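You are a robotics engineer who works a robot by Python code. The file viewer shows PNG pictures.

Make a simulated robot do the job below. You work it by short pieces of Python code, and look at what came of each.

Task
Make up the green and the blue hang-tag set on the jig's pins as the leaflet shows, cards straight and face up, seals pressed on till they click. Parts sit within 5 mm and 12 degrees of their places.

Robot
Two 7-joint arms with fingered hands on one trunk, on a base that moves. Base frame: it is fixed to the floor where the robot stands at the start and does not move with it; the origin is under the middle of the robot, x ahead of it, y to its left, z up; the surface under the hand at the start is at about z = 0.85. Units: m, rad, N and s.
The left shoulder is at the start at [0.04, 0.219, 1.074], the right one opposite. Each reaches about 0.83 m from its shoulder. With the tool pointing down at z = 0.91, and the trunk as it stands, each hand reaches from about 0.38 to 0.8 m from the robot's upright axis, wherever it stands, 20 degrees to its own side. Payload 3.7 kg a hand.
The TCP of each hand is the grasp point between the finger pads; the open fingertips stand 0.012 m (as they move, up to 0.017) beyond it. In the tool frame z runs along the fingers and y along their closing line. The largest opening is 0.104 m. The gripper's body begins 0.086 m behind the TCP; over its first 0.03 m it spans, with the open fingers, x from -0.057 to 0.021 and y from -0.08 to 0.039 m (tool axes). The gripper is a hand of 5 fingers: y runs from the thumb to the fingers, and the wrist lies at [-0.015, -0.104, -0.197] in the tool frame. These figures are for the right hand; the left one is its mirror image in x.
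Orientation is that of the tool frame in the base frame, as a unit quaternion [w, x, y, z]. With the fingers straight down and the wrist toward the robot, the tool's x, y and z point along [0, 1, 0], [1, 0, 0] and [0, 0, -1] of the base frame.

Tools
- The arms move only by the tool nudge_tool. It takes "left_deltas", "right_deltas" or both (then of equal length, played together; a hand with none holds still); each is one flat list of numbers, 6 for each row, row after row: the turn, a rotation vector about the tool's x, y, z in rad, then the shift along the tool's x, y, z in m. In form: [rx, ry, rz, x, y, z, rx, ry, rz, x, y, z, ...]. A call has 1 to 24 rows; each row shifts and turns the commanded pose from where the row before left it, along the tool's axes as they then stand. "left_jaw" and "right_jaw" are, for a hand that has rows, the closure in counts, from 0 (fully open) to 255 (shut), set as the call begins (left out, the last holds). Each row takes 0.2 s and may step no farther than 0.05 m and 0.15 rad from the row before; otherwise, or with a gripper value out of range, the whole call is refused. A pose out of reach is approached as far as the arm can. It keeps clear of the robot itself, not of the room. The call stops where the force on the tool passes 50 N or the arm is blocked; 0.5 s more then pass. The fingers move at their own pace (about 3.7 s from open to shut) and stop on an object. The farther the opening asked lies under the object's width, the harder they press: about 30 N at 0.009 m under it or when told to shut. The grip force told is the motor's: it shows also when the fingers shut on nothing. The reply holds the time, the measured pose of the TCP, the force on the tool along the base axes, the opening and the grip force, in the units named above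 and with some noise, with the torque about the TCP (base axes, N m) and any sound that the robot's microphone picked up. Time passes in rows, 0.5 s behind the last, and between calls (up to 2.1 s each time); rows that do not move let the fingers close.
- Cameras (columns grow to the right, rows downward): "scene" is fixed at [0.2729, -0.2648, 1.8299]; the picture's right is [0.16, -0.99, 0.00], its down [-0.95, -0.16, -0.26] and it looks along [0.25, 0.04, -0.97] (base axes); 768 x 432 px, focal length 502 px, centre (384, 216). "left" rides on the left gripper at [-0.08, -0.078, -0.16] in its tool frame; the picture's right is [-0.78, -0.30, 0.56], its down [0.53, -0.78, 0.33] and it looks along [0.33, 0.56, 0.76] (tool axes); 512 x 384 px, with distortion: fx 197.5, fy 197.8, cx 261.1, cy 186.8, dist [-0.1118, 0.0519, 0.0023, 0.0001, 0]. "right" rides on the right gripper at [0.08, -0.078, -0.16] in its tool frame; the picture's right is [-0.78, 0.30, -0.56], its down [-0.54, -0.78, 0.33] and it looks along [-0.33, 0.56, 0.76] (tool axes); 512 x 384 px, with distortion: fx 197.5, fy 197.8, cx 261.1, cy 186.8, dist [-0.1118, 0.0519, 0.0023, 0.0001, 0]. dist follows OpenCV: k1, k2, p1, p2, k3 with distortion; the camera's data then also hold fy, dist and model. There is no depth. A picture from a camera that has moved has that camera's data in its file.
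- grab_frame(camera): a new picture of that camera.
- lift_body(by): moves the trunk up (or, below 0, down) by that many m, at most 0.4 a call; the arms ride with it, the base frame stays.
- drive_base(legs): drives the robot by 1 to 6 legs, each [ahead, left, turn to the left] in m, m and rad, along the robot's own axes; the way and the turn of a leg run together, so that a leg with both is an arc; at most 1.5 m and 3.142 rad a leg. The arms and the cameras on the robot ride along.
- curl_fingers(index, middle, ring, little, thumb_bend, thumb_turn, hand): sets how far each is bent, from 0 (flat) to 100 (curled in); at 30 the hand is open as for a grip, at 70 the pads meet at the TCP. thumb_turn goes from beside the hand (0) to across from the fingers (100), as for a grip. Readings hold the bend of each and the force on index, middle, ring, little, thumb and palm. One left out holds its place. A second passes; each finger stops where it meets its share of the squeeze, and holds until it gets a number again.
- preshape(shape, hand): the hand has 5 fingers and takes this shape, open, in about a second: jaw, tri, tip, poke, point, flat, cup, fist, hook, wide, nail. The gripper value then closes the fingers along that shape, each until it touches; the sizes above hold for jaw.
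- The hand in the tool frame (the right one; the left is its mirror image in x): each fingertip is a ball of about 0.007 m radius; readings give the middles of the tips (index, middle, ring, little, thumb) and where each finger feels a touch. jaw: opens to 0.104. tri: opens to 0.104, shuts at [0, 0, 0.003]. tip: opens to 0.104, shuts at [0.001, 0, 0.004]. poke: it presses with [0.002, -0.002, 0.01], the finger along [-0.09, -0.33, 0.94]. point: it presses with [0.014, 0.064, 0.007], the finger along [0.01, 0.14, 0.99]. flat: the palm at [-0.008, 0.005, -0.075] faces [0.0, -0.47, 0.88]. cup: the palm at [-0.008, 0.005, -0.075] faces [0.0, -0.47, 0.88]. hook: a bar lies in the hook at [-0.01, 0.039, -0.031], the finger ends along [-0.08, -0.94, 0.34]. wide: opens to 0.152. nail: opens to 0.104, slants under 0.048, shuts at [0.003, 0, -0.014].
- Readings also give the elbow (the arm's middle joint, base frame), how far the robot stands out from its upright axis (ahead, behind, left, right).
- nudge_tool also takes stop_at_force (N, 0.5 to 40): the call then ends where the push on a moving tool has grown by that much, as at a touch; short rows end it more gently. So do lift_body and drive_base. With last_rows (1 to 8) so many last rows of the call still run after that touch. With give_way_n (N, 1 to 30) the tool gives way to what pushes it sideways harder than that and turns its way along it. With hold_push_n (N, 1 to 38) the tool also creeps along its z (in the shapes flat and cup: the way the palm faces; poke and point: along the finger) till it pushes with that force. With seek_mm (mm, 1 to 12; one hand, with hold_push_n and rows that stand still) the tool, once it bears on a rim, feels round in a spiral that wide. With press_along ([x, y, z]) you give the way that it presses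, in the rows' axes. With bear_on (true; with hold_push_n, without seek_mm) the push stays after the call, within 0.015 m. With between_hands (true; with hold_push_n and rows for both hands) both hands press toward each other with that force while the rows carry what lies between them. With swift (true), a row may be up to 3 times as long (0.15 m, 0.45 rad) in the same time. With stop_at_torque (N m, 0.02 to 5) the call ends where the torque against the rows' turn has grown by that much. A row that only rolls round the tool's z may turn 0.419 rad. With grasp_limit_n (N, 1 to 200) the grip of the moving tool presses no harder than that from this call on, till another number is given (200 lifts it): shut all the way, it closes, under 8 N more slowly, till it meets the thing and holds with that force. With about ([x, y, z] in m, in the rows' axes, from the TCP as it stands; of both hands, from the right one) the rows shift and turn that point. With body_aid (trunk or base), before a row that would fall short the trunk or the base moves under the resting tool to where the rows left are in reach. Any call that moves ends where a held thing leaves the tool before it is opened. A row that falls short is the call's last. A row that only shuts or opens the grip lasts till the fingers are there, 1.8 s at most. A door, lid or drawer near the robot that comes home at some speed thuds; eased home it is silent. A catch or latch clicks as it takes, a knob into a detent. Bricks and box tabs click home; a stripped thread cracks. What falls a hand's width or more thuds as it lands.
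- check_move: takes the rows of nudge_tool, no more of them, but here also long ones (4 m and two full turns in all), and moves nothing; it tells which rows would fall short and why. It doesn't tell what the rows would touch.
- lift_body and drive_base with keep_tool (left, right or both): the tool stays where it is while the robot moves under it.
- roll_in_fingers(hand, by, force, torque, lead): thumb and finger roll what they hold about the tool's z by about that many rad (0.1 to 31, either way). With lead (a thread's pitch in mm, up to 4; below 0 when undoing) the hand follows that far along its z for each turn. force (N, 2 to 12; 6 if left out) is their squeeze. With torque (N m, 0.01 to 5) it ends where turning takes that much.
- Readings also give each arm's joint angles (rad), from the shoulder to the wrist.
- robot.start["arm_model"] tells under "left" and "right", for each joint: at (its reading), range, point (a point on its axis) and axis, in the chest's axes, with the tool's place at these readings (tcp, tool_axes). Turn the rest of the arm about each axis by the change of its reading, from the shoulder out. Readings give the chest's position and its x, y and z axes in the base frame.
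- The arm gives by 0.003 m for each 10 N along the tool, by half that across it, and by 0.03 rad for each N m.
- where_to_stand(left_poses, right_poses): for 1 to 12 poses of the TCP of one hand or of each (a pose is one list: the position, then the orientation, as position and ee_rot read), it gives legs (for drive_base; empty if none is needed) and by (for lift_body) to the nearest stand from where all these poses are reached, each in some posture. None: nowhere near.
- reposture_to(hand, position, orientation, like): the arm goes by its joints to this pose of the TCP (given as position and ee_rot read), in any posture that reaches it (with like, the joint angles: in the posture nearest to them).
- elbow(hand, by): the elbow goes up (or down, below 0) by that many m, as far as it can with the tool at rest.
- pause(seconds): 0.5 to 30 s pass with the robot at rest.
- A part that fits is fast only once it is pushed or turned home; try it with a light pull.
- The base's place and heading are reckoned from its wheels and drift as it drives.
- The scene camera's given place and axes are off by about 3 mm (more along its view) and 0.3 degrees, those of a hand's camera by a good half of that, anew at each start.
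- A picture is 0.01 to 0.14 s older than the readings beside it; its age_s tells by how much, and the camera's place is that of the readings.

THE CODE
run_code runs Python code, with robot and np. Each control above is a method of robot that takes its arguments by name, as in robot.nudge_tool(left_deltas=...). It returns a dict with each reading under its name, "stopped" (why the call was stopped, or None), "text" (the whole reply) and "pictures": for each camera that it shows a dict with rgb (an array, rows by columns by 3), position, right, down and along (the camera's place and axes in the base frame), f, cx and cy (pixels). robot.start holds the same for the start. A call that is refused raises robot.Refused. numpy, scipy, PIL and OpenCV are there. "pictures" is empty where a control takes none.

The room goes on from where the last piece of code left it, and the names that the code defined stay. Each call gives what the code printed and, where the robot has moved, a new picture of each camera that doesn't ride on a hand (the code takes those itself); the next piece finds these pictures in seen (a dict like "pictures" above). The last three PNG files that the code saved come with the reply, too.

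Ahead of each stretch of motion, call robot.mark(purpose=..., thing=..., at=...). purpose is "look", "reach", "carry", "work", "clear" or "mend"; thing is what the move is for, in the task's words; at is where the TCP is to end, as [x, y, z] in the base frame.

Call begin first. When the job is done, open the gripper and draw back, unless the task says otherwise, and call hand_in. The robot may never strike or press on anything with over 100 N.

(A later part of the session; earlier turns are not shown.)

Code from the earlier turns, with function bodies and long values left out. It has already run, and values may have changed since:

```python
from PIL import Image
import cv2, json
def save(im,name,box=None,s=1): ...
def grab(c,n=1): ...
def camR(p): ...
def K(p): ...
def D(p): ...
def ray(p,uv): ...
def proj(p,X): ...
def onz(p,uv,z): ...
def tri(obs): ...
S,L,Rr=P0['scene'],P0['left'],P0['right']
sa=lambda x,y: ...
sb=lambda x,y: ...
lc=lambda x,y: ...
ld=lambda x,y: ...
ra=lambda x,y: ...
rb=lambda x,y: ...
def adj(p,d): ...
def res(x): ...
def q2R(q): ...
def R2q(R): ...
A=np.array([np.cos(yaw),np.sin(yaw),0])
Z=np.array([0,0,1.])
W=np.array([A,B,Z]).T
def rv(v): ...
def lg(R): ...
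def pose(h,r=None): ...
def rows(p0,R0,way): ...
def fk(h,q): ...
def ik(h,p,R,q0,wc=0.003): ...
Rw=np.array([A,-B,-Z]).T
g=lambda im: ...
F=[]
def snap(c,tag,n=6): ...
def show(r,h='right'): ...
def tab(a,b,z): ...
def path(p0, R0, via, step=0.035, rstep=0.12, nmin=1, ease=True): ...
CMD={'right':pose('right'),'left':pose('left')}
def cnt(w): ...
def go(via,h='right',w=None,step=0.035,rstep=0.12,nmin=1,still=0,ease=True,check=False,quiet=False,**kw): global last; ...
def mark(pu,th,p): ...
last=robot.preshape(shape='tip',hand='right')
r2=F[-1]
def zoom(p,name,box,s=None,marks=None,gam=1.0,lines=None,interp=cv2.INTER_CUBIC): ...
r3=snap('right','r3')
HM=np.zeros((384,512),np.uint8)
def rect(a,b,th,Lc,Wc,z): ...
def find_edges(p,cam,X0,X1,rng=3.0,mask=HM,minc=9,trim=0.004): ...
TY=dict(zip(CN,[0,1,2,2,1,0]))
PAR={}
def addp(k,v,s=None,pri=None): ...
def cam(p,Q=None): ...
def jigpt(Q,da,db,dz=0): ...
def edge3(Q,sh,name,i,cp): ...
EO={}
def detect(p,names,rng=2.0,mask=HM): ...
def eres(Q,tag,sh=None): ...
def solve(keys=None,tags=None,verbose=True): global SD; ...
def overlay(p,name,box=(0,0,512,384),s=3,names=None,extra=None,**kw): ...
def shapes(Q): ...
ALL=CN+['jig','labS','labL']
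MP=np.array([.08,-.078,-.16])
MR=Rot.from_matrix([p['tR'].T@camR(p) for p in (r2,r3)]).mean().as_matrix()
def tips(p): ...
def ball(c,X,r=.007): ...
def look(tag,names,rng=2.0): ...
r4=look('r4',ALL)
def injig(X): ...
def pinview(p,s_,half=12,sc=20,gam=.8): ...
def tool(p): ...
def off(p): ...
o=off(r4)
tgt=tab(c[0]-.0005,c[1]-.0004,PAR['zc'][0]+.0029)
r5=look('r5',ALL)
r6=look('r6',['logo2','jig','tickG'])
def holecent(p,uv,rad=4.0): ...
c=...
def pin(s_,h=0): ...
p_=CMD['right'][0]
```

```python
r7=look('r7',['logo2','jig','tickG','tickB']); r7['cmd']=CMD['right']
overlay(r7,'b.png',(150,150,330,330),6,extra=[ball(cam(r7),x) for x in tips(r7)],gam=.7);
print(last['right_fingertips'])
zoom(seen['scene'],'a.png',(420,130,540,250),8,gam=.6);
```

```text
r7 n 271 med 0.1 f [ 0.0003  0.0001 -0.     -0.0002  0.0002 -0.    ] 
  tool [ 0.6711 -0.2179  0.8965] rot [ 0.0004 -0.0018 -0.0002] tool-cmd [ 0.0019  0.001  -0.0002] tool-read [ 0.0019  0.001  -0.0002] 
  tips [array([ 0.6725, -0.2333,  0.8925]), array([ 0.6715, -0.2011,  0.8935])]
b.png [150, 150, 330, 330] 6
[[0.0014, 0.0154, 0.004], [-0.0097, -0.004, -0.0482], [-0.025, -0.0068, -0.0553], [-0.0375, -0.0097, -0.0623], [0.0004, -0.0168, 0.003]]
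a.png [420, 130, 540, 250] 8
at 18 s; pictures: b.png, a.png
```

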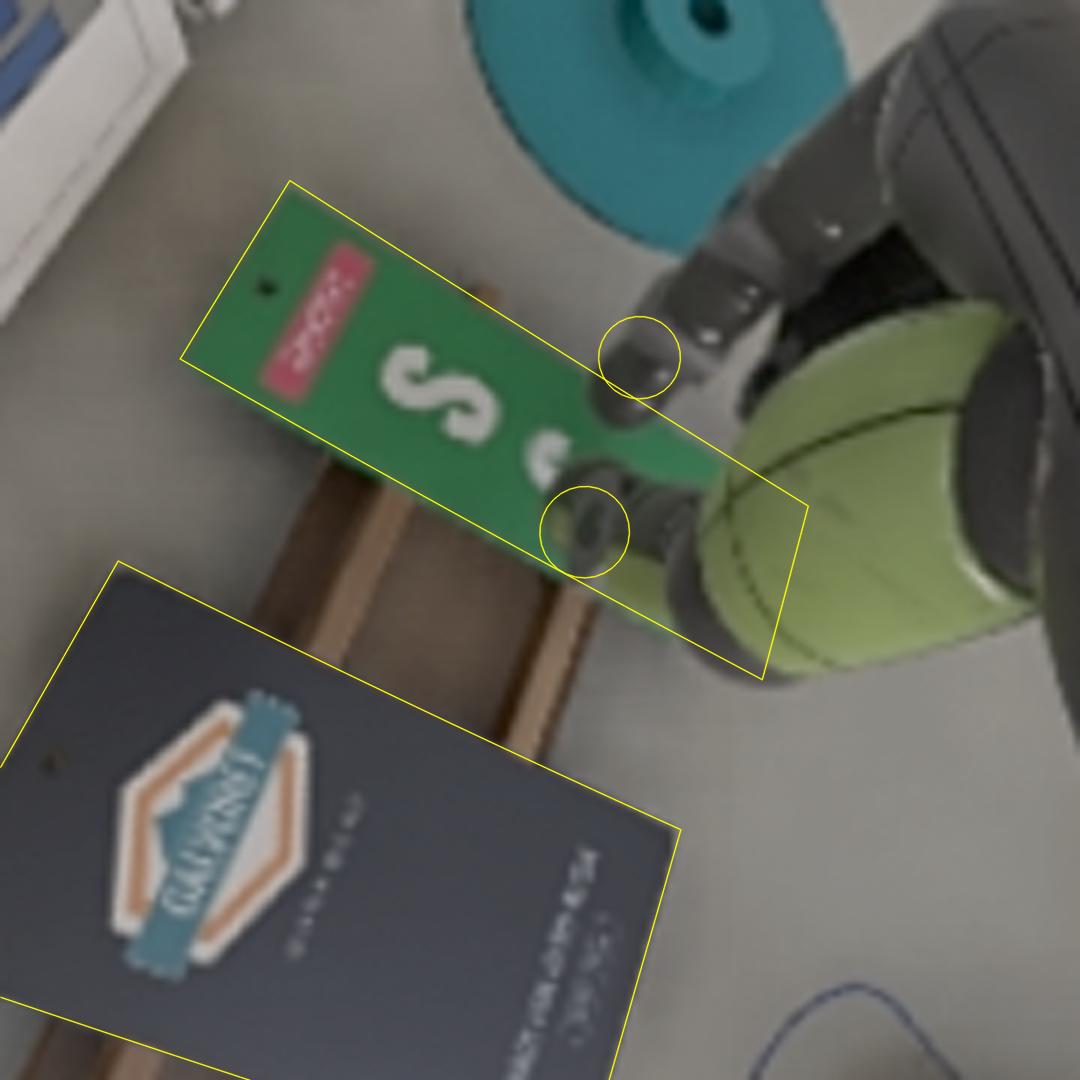

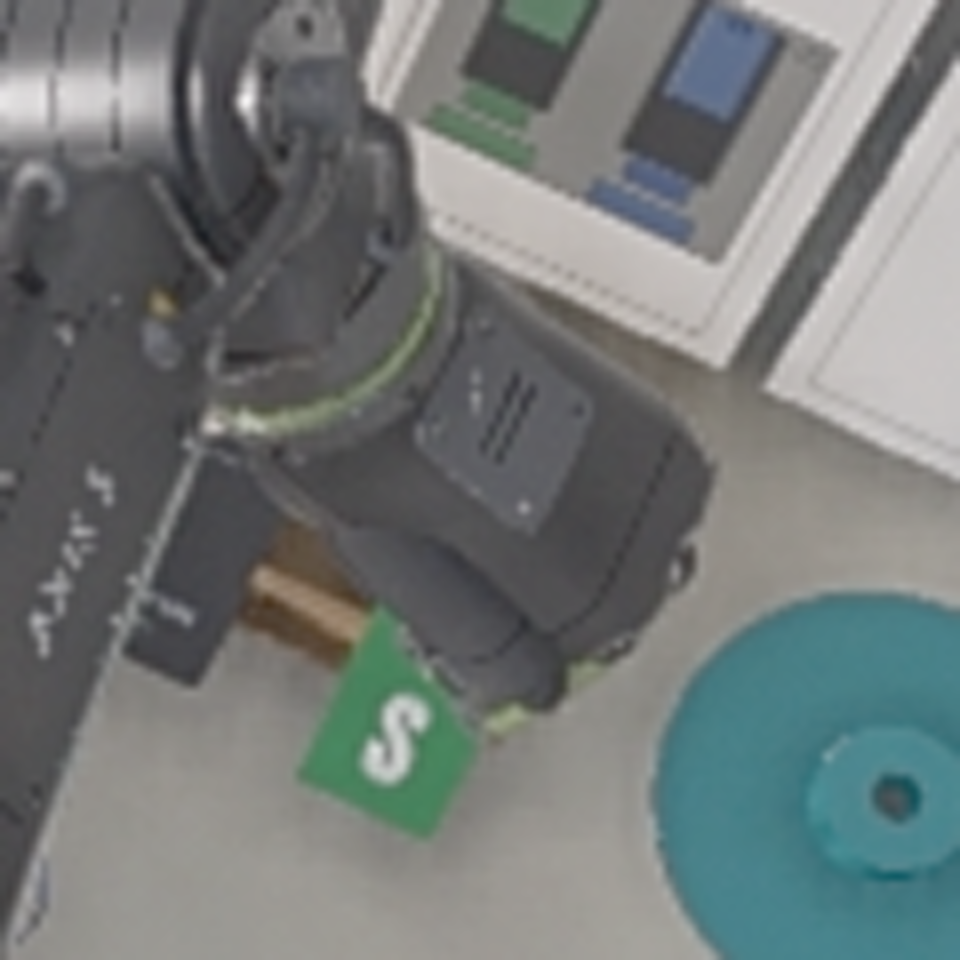

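```python
Image.fromarray(np.hstack([zoom(p,None,(210,140,330,310),6,gam=.5) for p in (Rr,r3)])).save('a.png')
zoom(S,'b.png',(190,55,290,175),9,gam=.5)
zoom(F[1],'c.png',(190,140,320,310),6,gam=.5)
# rack floor edge
def line_ab(p,uv):
    o,d=ray(cam(p),uv); return W.T@o,W.T@d
o1,d1=line_ab(r3,(60+725/7,180+770/7)); o2,d2=line_ab(r4,(160+412/7,210+1100/7))
t=np.linalg.solve(np.array([[d1[0],-d2[0]],[d1[2],-d2[2]]]),(o2-o1)[[0,2]]);print(o1+t[0]*d1)
```

```text
b.png [190, 55, 290, 175] 9
c.png [190, 140, 320, 310] 6
[ 0.6452 -0.0422  0.8569]
at 18 s; pictures: a.png, b.png, c.png
```

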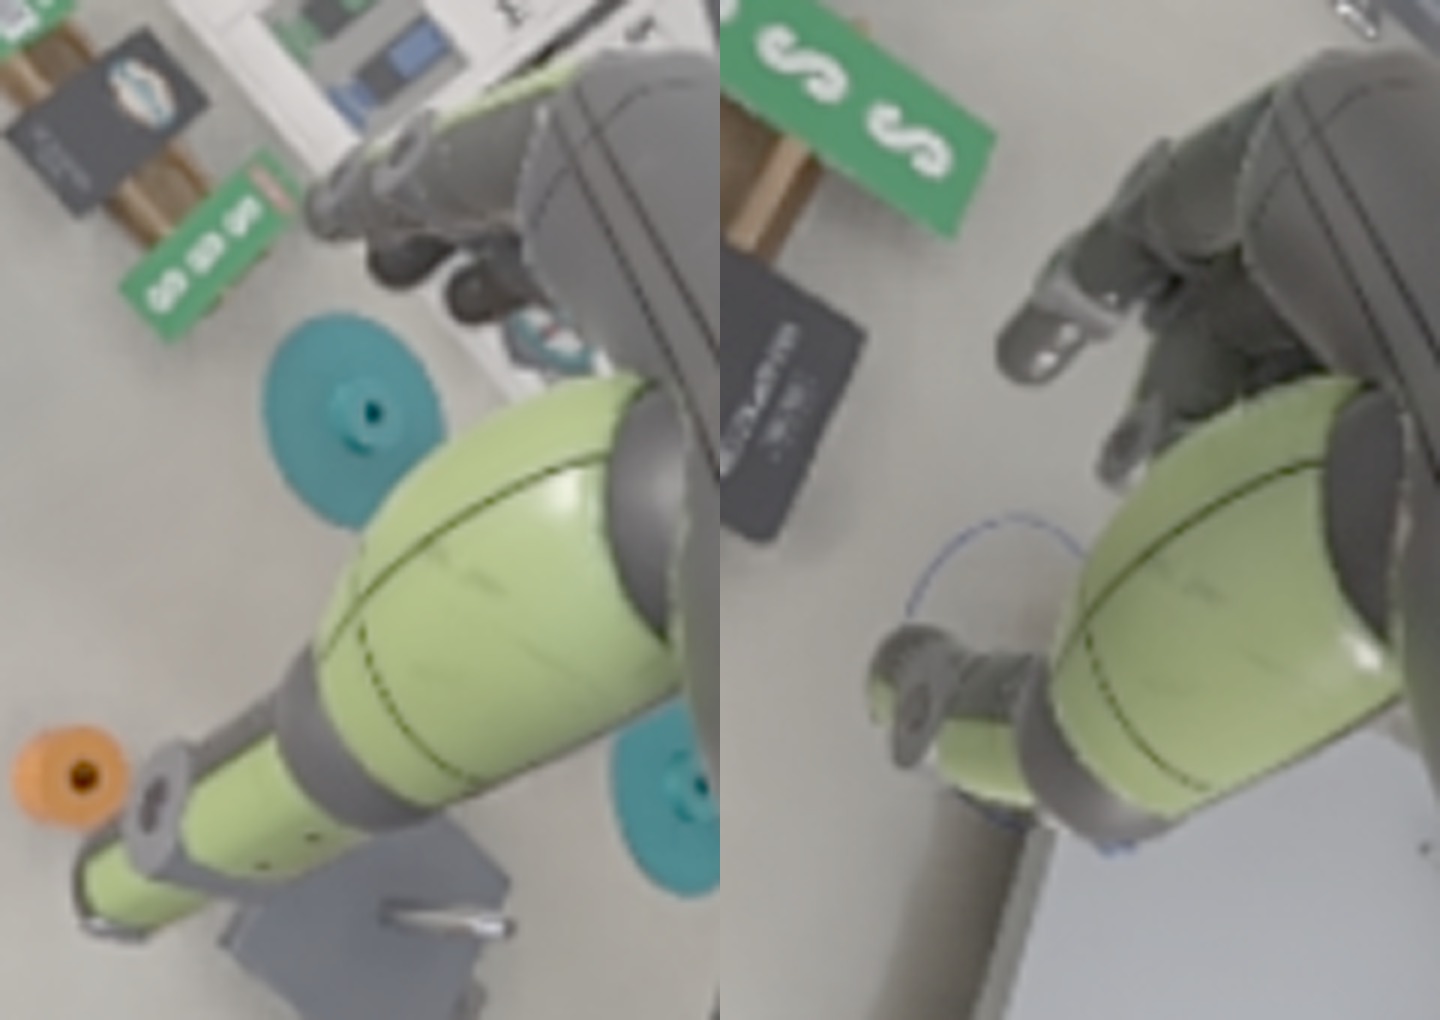

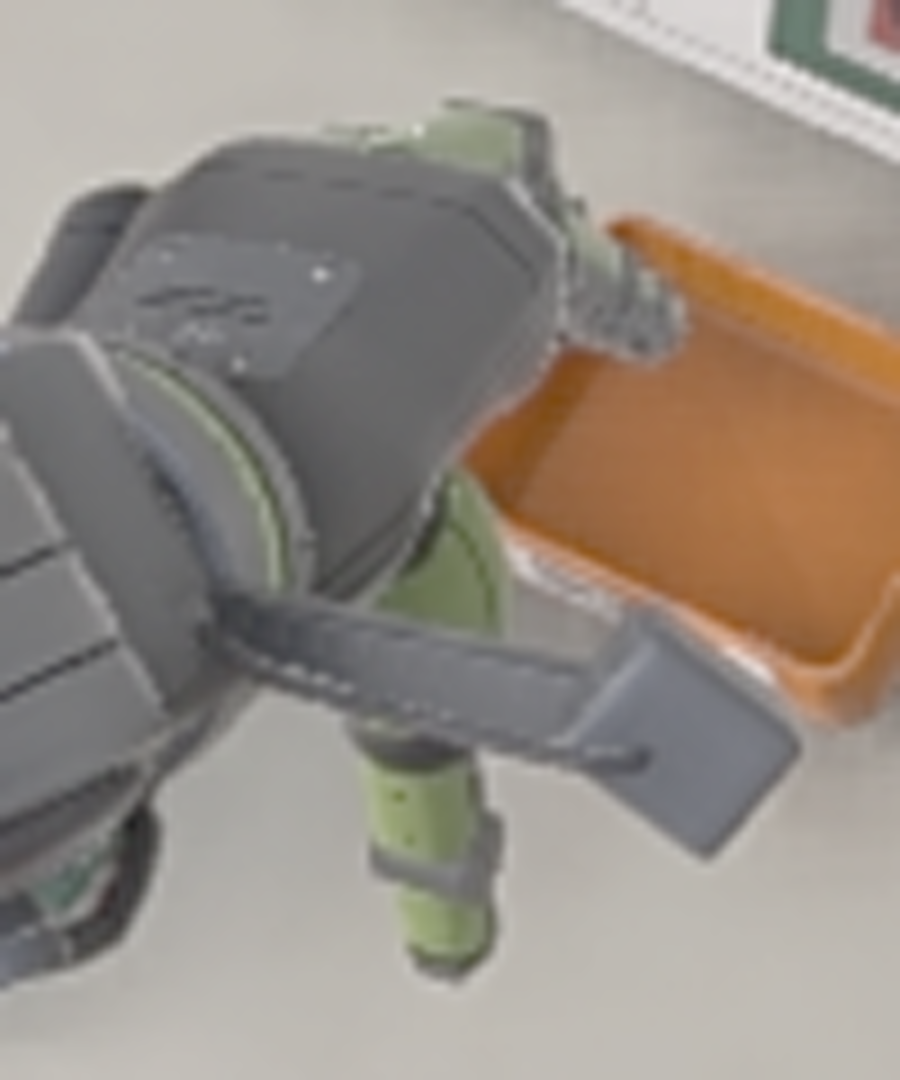

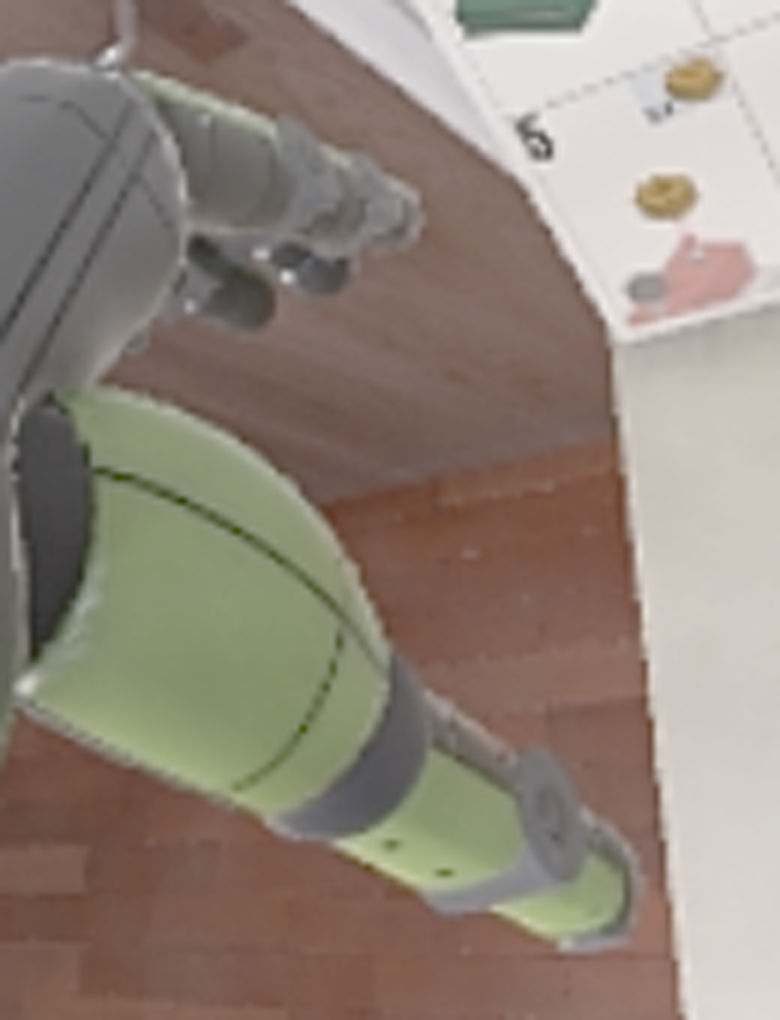

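```python
def refit_card(p,n):
    keep=EO[p['tag']]
    for r_ in (2.5,1.5):
        detect(p,[n],r_,HM2); solve([n],[p['tag']],verbose=False)
    EO[p['tag']]=keep; print(n,PAR[n])
def drop_obs(n):
    for t in EO: EO[t]=(EO[t][0],[e for e in EO[t][1] if e[0]!=n])
HM2=HM.copy(); cv2.fillPoly(HM2,[np.array([(244,205),(258,185),(300,150),(320,260),(236,260),(236,232)],np.int32)],1)
solve(); drop_obs('bandG'); print(PAR['zc'],PAR['zj'],PAR['m_right'])
refit_card(r7,'bandG')
c=PAR['bandG']
tgt=tab(c[0]-.0007,c[1]-.0008,PAR['zc'][0]+.0015)
o=tab(.0005,.0008,.0006)
mark('mend','green band',tgt)
Rc=rv(c[2]*Z)@Rw
go([(tgt-o+.018*Z,Rc)],w=.047,nmin=7,grasp_limit_n=200)
r8=look('r8',['logo2','jig','tickG']); o=off(r8)+tab(0,.0005,.0007)
if last['right_width']>.044:
    go([(tgt-o,Rc)],step=.005,stop_at_force=3)
    r9=look('r9',['logo2','jig','tickG']); print(W.T@tgt)
    overlay(r9,'b.png',(170,150,330,310),7,extra=[ball(cam(r9),x) for x in tips(r9)],gam=.7);
```

```text
{'S': (612, 0.13), 'L': (481, 0.1), 'R': (475, 0.14), 'r1': (229, 0.13), 'r2': (717, 0.1), 'r3': (689, 0.1), 'r4': (319, 0.1), 'r5': (298, 0.1), 'r6': (214, 0.09), 'r7': (271, 0.1)}
[0.8658] [0.8808] [ 0.0017  0.0006  0.0005  0.0002 -0.0011 -0.0001]
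bandG [ 0.6738 -0.2207 -0.0083]
t 20.1 stop None | tab [ 0.6733 -0.2216  0.8851] rot [0.0026 0.0036 0.0103] F [-0.8, -0.2, -0.1] M [0.01, 0.0, 0.0] w 0.0453 g 0.1 [0.0, 0.0, 0.0, 0.1, 0.0, 0.0]
   > right joints allow a turn about the tool's z of: [0.349, -1.396]
   err(meas-cmd) [0.0008 0.0007 0.0004] [0.0026 0.0036 0.002 ]
r8 n 229 med 0.08 f [-0.0007  0.0006 -0.0009 -0.001  -0.0004  0.0006] 
  tool [ 0.6737 -0.2211  0.8854] rot [0.0021 0.0045 0.0087] tool-cmd [0.0012 0.0012 0.0006] tool-read [0.0004 0.0005 0.0003] 
  tips [array([ 0.6734, -0.2518,  0.8814]), array([ 0.6744, -0.1901,  0.882 ])]
t 21.5 stop None | tab [ 0.6729 -0.2236  0.8661] rot [0.0046 0.0033 0.0103] F [0.3, -0.6, 0.9] M [0.02, 0.02, -0.01] w 0.0455 g 0.0 [0.0, 0.0, 0.1, 0.0, 0.7, 0.0]
   > right_touch: [-, -, -, -, [0.0028, -0.0361, 0.0119]]
   > right joints allow a turn about the tool's z of: [0.349, -1.396]
   err(meas-cmd) [ 0.001  -0.0004  0.0001] [0.0046 0.0033 0.002 ]
r9 n 198 med 0.09 f [-0.0006  0.0003  0.0019  0.0006 -0.0004  0.0005] 
  tool [ 0.6732 -0.2226  0.867 ] rot [0.0048 0.0037 0.0094] tool-cmd [0.0013 0.0005 0.0011] tool-read [0.0003 0.001  0.0009] 
  tips [array([ 0.6728, -0.2533,  0.863 ]), array([ 0.674 , -0.1902,  0.8648])]
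[ 0.6731 -0.2215  0.8673]
b.png [170, 150, 330, 310] 7
at 21 s; pictures: scene, b.png
```

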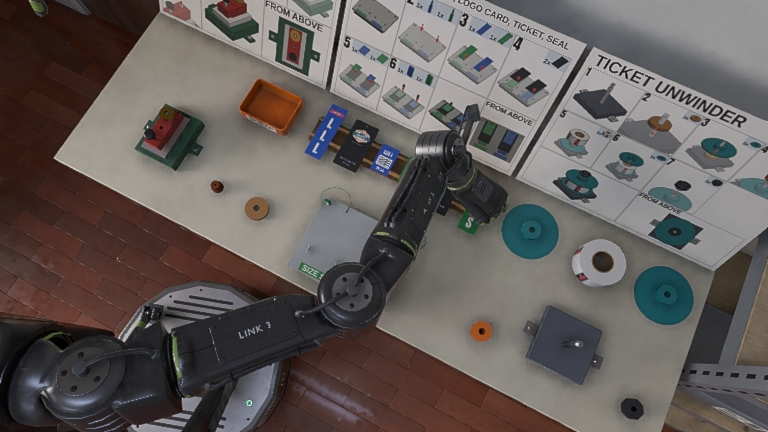

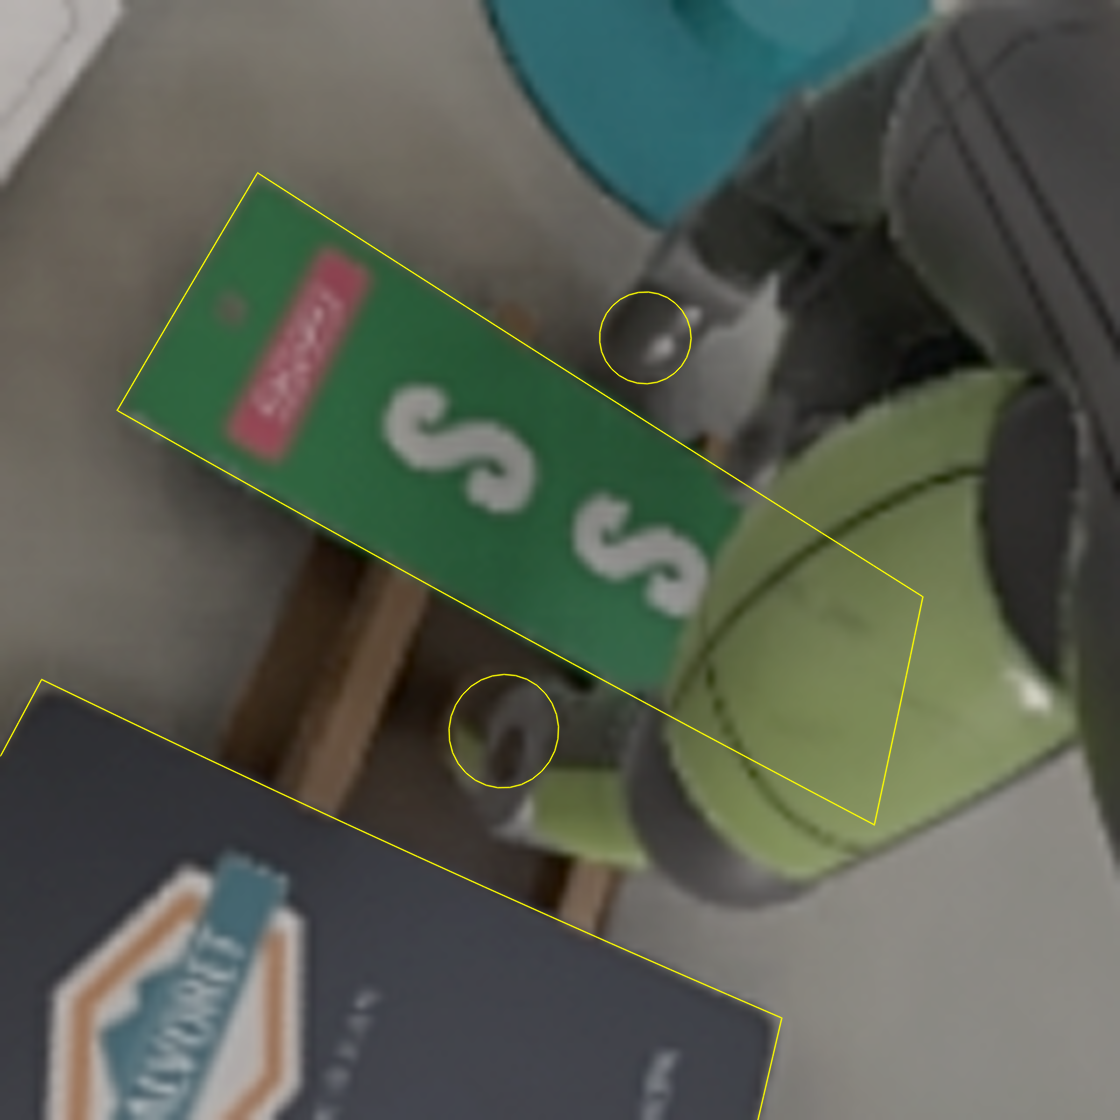

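```python
go([(CMD['right'][0]+tab(0,.0006,.0008),CMD['right'][1])],w=.031,still=5,grasp_limit_n=3)
print(last['right_fingertips'][0],last['right_fingertips'][4])
r10=look('r10',['logo2','jig','tickG'])
if last['right_gripper_force']>1:
    mark('carry','green band',pin(1,.012)-.055*A)
    go([(CMD['right'][0]+tab(0,0,.006),CMD['right'][1])],step=.003)
    print(last['right_fingertips'][0],last['right_fingertips'][4])
    r11=look('r11',['logo2','jig','tickG'])
    Image.fromarray(np.hstack([zoom(p,None,(180,160,290,290),7,gam=.7) for p in (r10,r11)])).save('a.png')
```

```text
t 23.1 stop stopped in row 5 (right hand): the held thing left the tool; the commanded pose is now the measured one | tab [ 0.6726 -0.2232  0.8666] rot [0.0023 0.0017 0.0103] F [0.3, -0.5, 0.7] M [0.02, -0.03, 0.03] w 0.0285 g 0.1 [0.1, 0.1, 0.1, 0.0, 0.8, 0.0]
   > right_mean force: [-0.3, 0.04, 0.54]
   > right_touch: [-, -, -, -, [0.0042, -0.0256, 0.0119]]
   > right joints allow a turn about the tool's z of: [0.349, -1.396]
   > stopped in row 5 (right hand): the held thing left the tool; the commanded pose is now the measured one
   err(meas-cmd) [0. 0. 0.] [0. 0. 0.]
[0.0, 0.0233, 0.0038] [0.0002, -0.0228, 0.0026]
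r10 n 198 med 0.1 f [-0.0004  0.0004  0.0019  0.0006 -0.0003  0.0003] 
  tool [ 0.6727 -0.2222  0.8676] rot [0.0042 0.0031 0.0097] tool-cmd [0.0002 0.001  0.001 ] tool-read [0.0002 0.001  0.001 ] 
  tips [array([ 0.6725, -0.2455,  0.8637]), array([ 0.6732, -0.1994,  0.8651])]
at 23 s; pictures: scene
```

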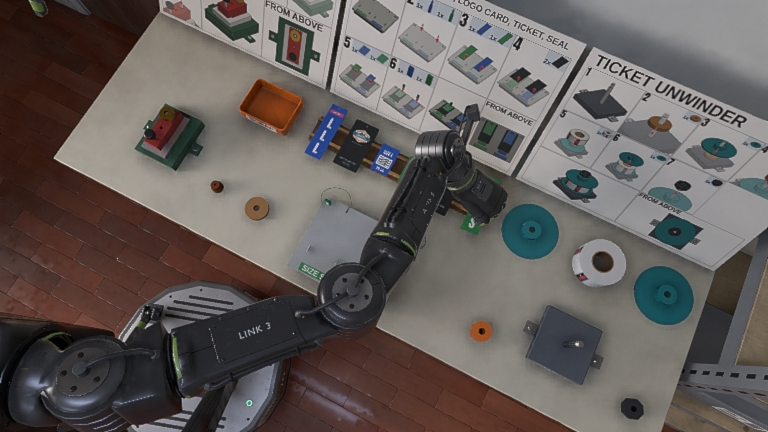

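```python
Image.fromarray(np.hstack([zoom(p,None,(180,160,290,290),7,gam=.6) for p in (r9,r10)])).save('a.png')
overlay(r10,'b.png',(170,150,330,310),7,extra=[ball(cam(r10),x) for x in tips(r10)],gam=.6);
zoom(seen['scene'],'c.png',(420,130,540,250),8,gam=.6);
```

```text
b.png [170, 150, 330, 310] 7
c.png [420, 130, 540, 250] 8
at 23 s; pictures: a.png, b.png, c.png
```

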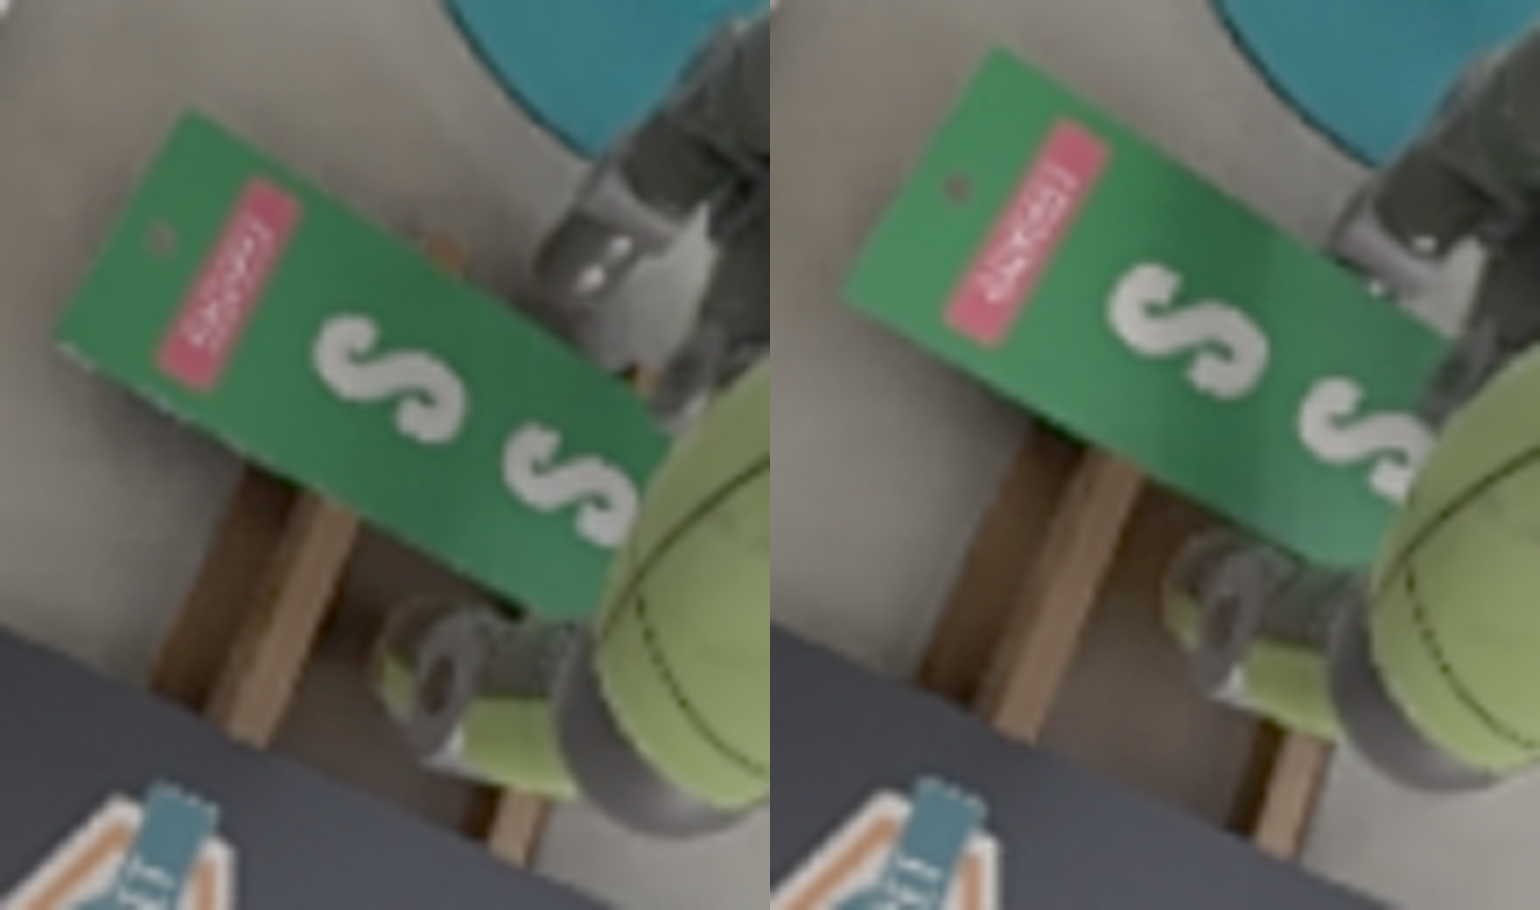

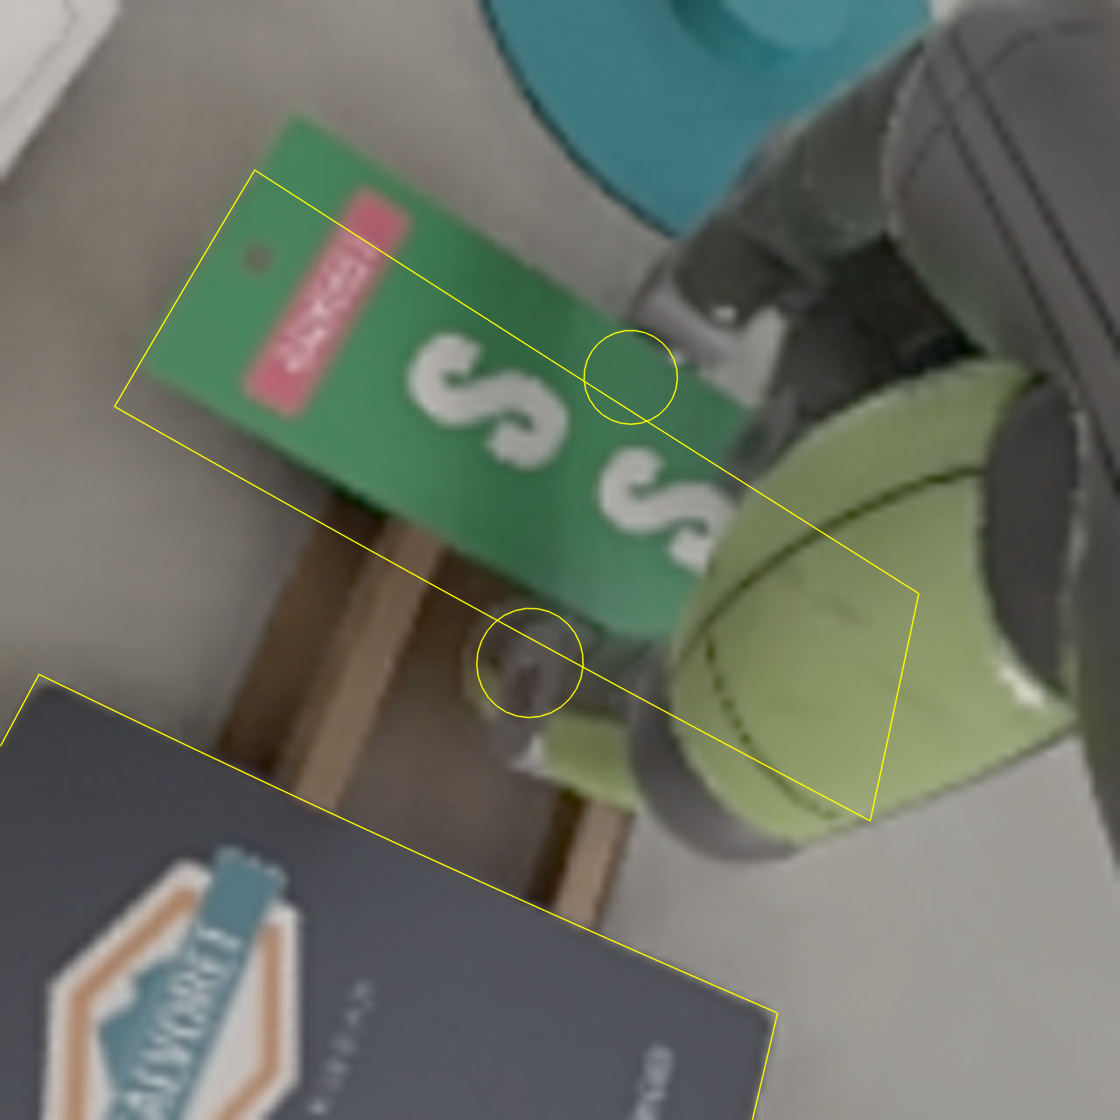

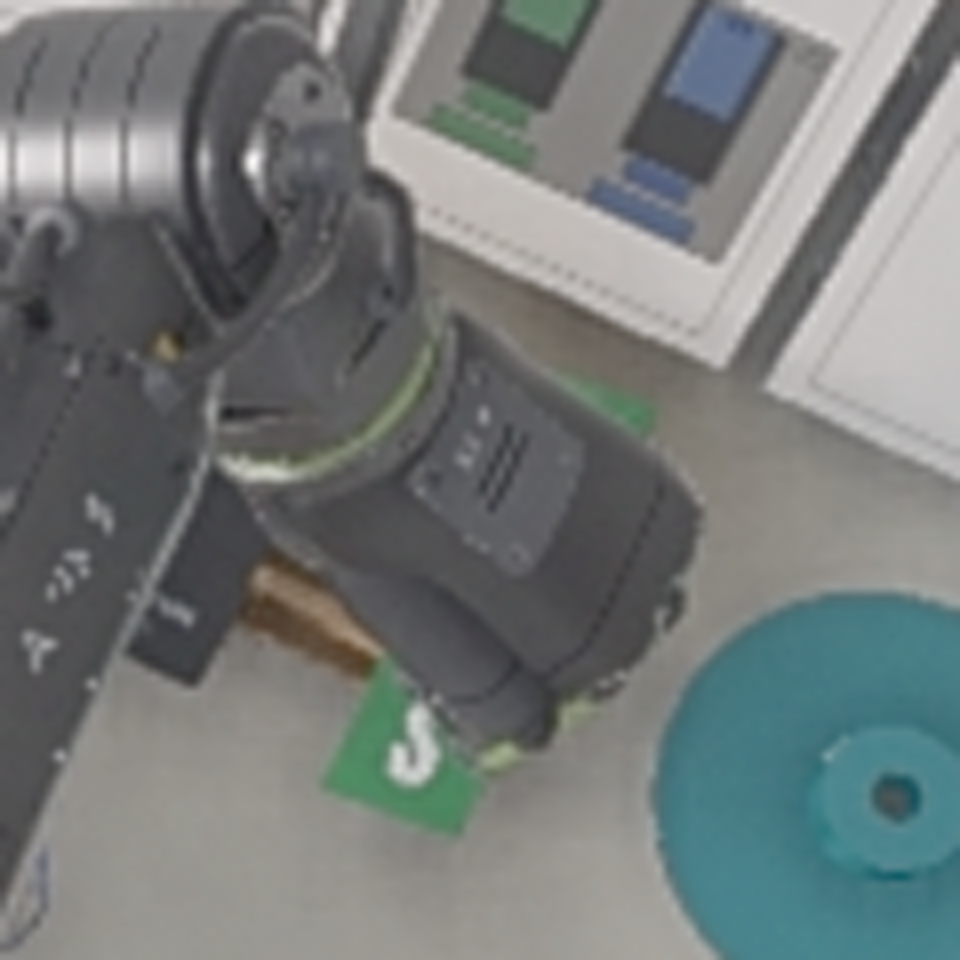

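```python
mark('mend','green band',CMD['right'][0]+.022*Z)
go([(CMD['right'][0]+tab(0,-.002,.001),Rw)],w=.050,still=4,grasp_limit_n=200)
go([(CMD['right'][0]+tab(0,0,.021),Rw)],step=.008)
last=robot.preshape(shape='nail',hand='right'); print(last['right_fingertips'],last['right_bend'],last['right_width'])
r11=look('r11',['logo2','jig','tickG'])
overlay(r11,'a.png',(170,130,330,310),6,extra=[ball(cam(r11),x) for x in tips(r11)],gam=.6);
```

```text
t 24.2 stop None | tab [ 0.6717 -0.2246  0.8679] rot [ 0.004  -0.0006  0.0021] F [-0.1, -1.0, 0.0] M [0.01, -0.01, 0.0] w 0.049 g 0.1 [0.0, 0.0, 0.0, 0.0, 0.1, 0.0]
   > right_mean force: [0.3, 0.26, -0.08]
   > right joints allow a turn about the tool's z of: [0.349, -1.396]
   err(meas-cmd) [-0.0009  0.0006  0.0003] [ 0.004  -0.0006  0.0021]
t 25.3 stop None | tab [ 0.672  -0.225   0.8888] rot [ 0.004  -0.0006  0.0021] F [0.0, -1.0, -0.1] M [0.02, 0.02, -0.01] w 0.049 g 0.2 [0.0, 0.0, 0.0, 0.0, 0.0, 0.1]
   > right joints allow a turn about the tool's z of: [0.349, -2.094]
   err(meas-cmd) [-0.0006  0.0001  0.0002] [ 0.004  -0.0006  0.0021]
[[-0.0002, 0.0569, 0.0031], [-0.0084, -0.0035, -0.0471], [-0.0255, -0.0067, -0.0563], [-0.037, -0.0077, -0.0621], [-0.0002, -0.0595, 0.0016]] [31.0, 93.0, 95.0, 96.0, 33.0, 98.0] 0.0973
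r11 n 188 med 0.1 f [-0.0003 -0.0007  0.0003  0.0004 -0.      0.0005] 
  tool [ 0.6723 -0.2244  0.8887] rot [0.0043 0.0015 0.0005] tool-cmd [-0.0003  0.0008  0.0001] tool-read [ 0.0005  0.0009 -0.001 ] 
  tips [array([ 0.6721, -0.2813,  0.8853]), array([ 0.6721, -0.1649,  0.8873])]
a.png [170, 130, 330, 310] 6
at 26 s; pictures: scene, a.png
```

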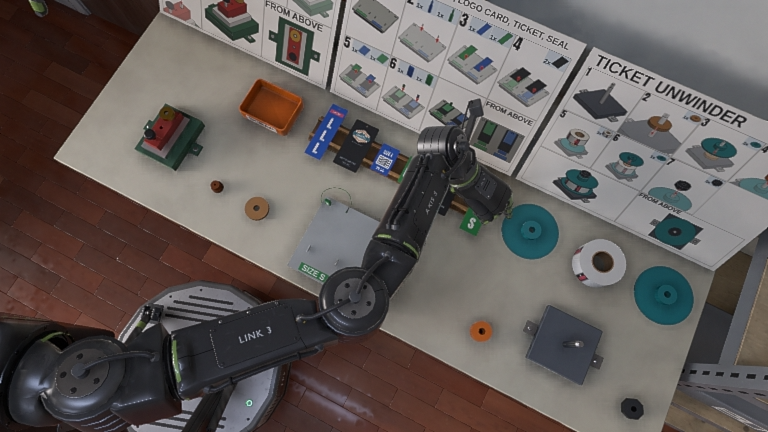

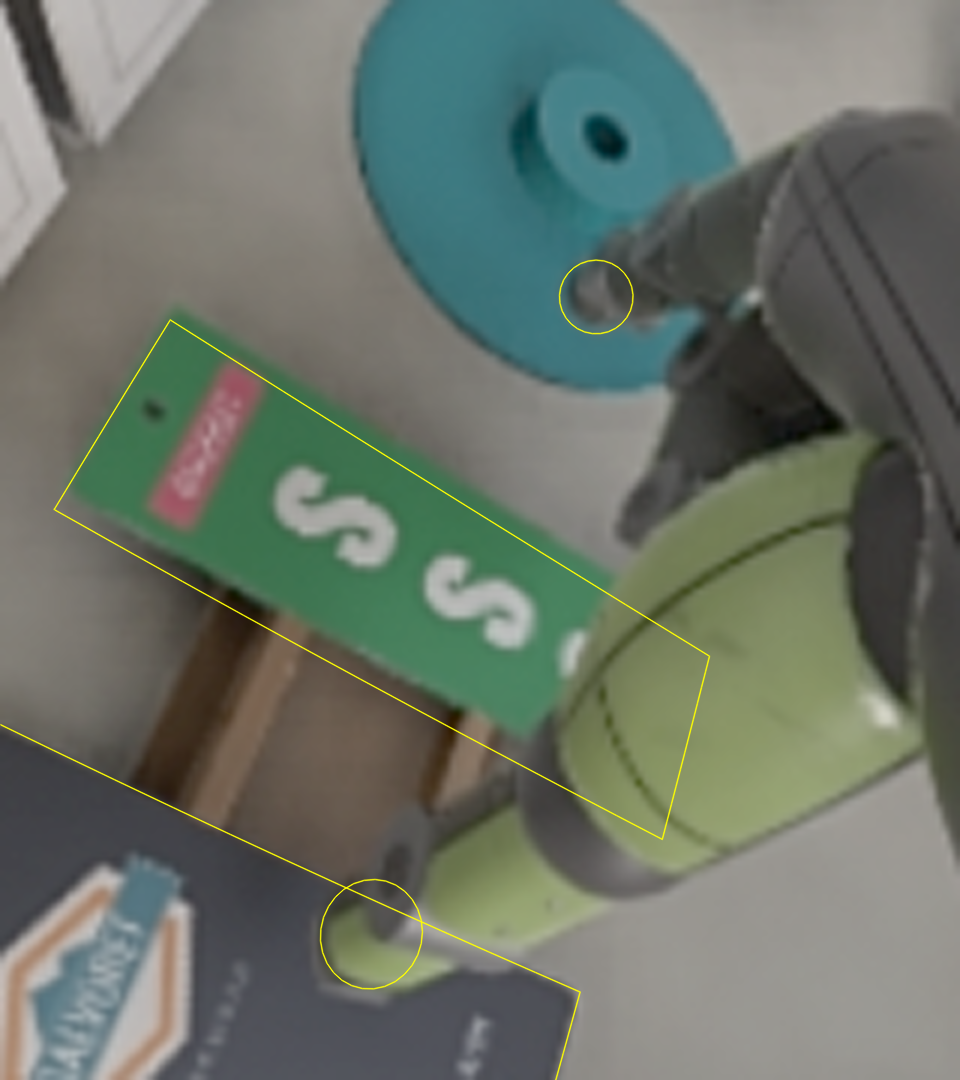

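```python
PAR['bandG'][1]-=.004; refit_card(r11,'bandG')
NA={}
for w in (.064,.054,.046):
    go([],w=w,still=1,quiet=True)
    print(w,last['t'],last['right_width'],last['right_fingertips'][0],last['right_fingertips'][4],last['right_bend'],last['stopped'])
    NA[w]=look('n%d'%(w*1000),['logo2','jig','tickG'])
Image.fromarray(np.hstack([zoom(p,None,(220,160,300,300),7,gam=.5,lines=[ball(cam(p),x) for x in tips(p)]) for p in NA.values()])).save('a.png')
```

```text
bandG [ 0.6742 -0.2246  0.0052]
0.064 27.9 0.0638 [0.0, 0.0386, -0.0018] [-0.0027, -0.039, -0.0022] [48.0, 93.0, 95.0, 96.0, 39.0, 100.0] None
n64 n 183 med 0.09 f [-0.0003 -0.0007  0.0003  0.0005 -0.0001  0.0005] 
  tool [ 0.6723 -0.2244  0.8887] rot [0.0043 0.0015 0.0002] tool-cmd [-0.0002  0.0007  0.0001] tool-read [ 0.0006  0.0009 -0.001 ] 
  tips [array([ 0.6723, -0.263 ,  0.8904]), array([ 0.6696, -0.1854,  0.8911])]
0.054 29.1 0.0541 [0.0011, 0.026, -0.0107] [-0.0004, -0.027, -0.0091] [63.0, 94.0, 96.0, 98.0, 38.0, 100.0] None
n54 n 186 med 0.1 f [-0.0003 -0.0007  0.0003  0.0004 -0.      0.0006] 
  tool [ 0.6723 -0.2244  0.8887] rot [0.0042 0.0015 0.0004] tool-cmd [-0.0003  0.0008  0.0001] tool-read [ 0.0005  0.0009 -0.001 ] 
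  tips [array([ 0.6734, -0.2505,  0.8993]), array([ 0.6719, -0.1975,  0.8979])]
0.046 29.9 0.0443 [0.0018, 0.0302, -0.0138] [0.0012, -0.0314, -0.0137] [61.0, 93.0, 95.0, 96.0, 40.0, 100.0] None
n46 n 176 med 0.1 f [-0.0003 -0.0007  0.0003  0.0005 -0.      0.0005] 
  tool [ 0.6723 -0.2244  0.8887] rot [0.0043 0.0015 0.0003] tool-cmd [-0.0002  0.0008  0.0001] tool-read [ 0.0005  0.0009 -0.001 ] 
  tips [array([ 0.6741, -0.2547,  0.9024]), array([ 0.6735, -0.1931,  0.9025])]
at 30 s; pictures: scene, a.png
```

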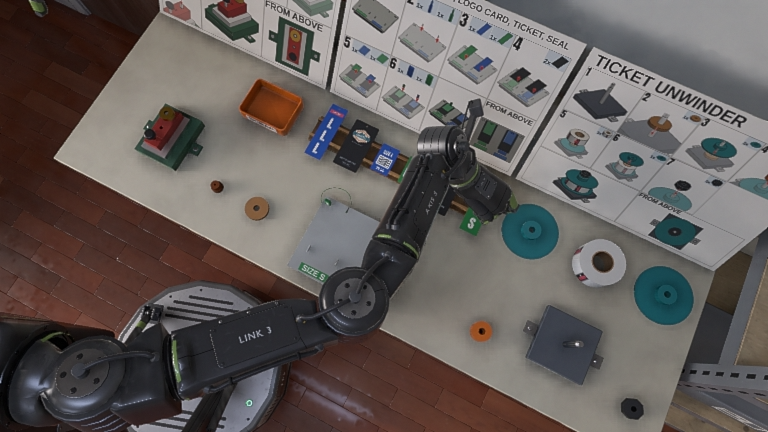

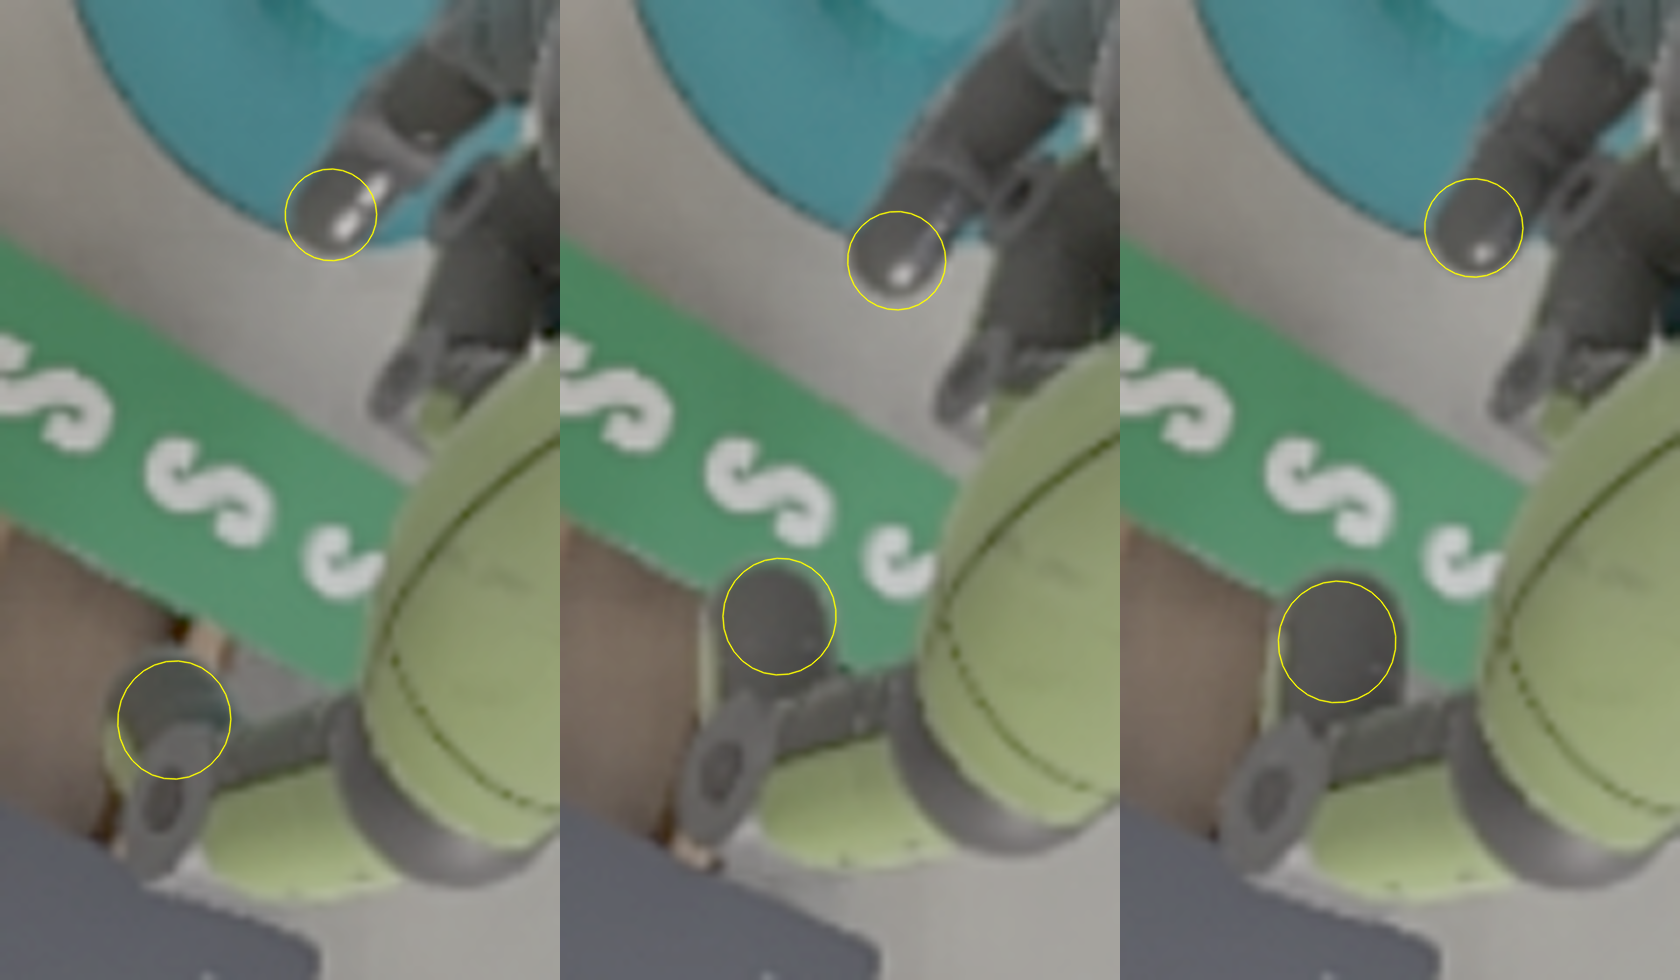

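```python
c=PAR['bandG']; Rc=rv(c[2]*Z)@Rw
tgt=tab(c[0]-.0015,c[1]-.0005,.8586)
o=off(NA[.046])+tab(0,0,.0006)
mark('reach','green band',tgt)
go([(tgt-o,Rc)],step=.006,stop_at_force=3)
print(last['right_fingertips'][0],last['right_fingertips'][4])
r12=look('r12',['logo2','jig','tickG']); print(W.T@tgt)
overlay(r12,'b.png',(170,150,330,310),7,extra=[ball(cam(r12),x) for x in tips(r12)],gam=.6);
```

```text
t 31.8 stop None | tab [ 0.6721 -0.2247  0.8579] rot [ 0.0059 -0.0009 -0.0081] F [-0.2, 0.2, 0.0] M [0.01, 0.01, -0.03] w 0.0447 g 0.0 [0.0, 0.0, 0.0, 0.0, 0.0, 0.0]
   > right joints allow a turn about the tool's z of: [0.349, -1.222]
   err(meas-cmd) [-0.0008  0.0012  0.    ] [ 0.0059 -0.0009 -0.0029]
[0.0018, 0.0302, -0.0138] [0.0012, -0.0314, -0.0137]
r12 n 207 med 0.1 f [ 0.0001  0.0006  0.0007 -0.0003  0.0003  0.0004] 
  tool [ 0.6725 -0.2247  0.858 ] rot [ 0.0084  0.0011 -0.0084] tool-cmd [-0.0005  0.0012  0.0001] tool-read [ 0.0004 -0.      0.0001] 
  tips [array([ 0.6745, -0.255 ,  0.8715]), array([ 0.6734, -0.1934,  0.8719])]
[ 0.6727 -0.2251  0.8586]
b.png [170, 150, 330, 310] 7
at 32 s; pictures: scene, b.png
```

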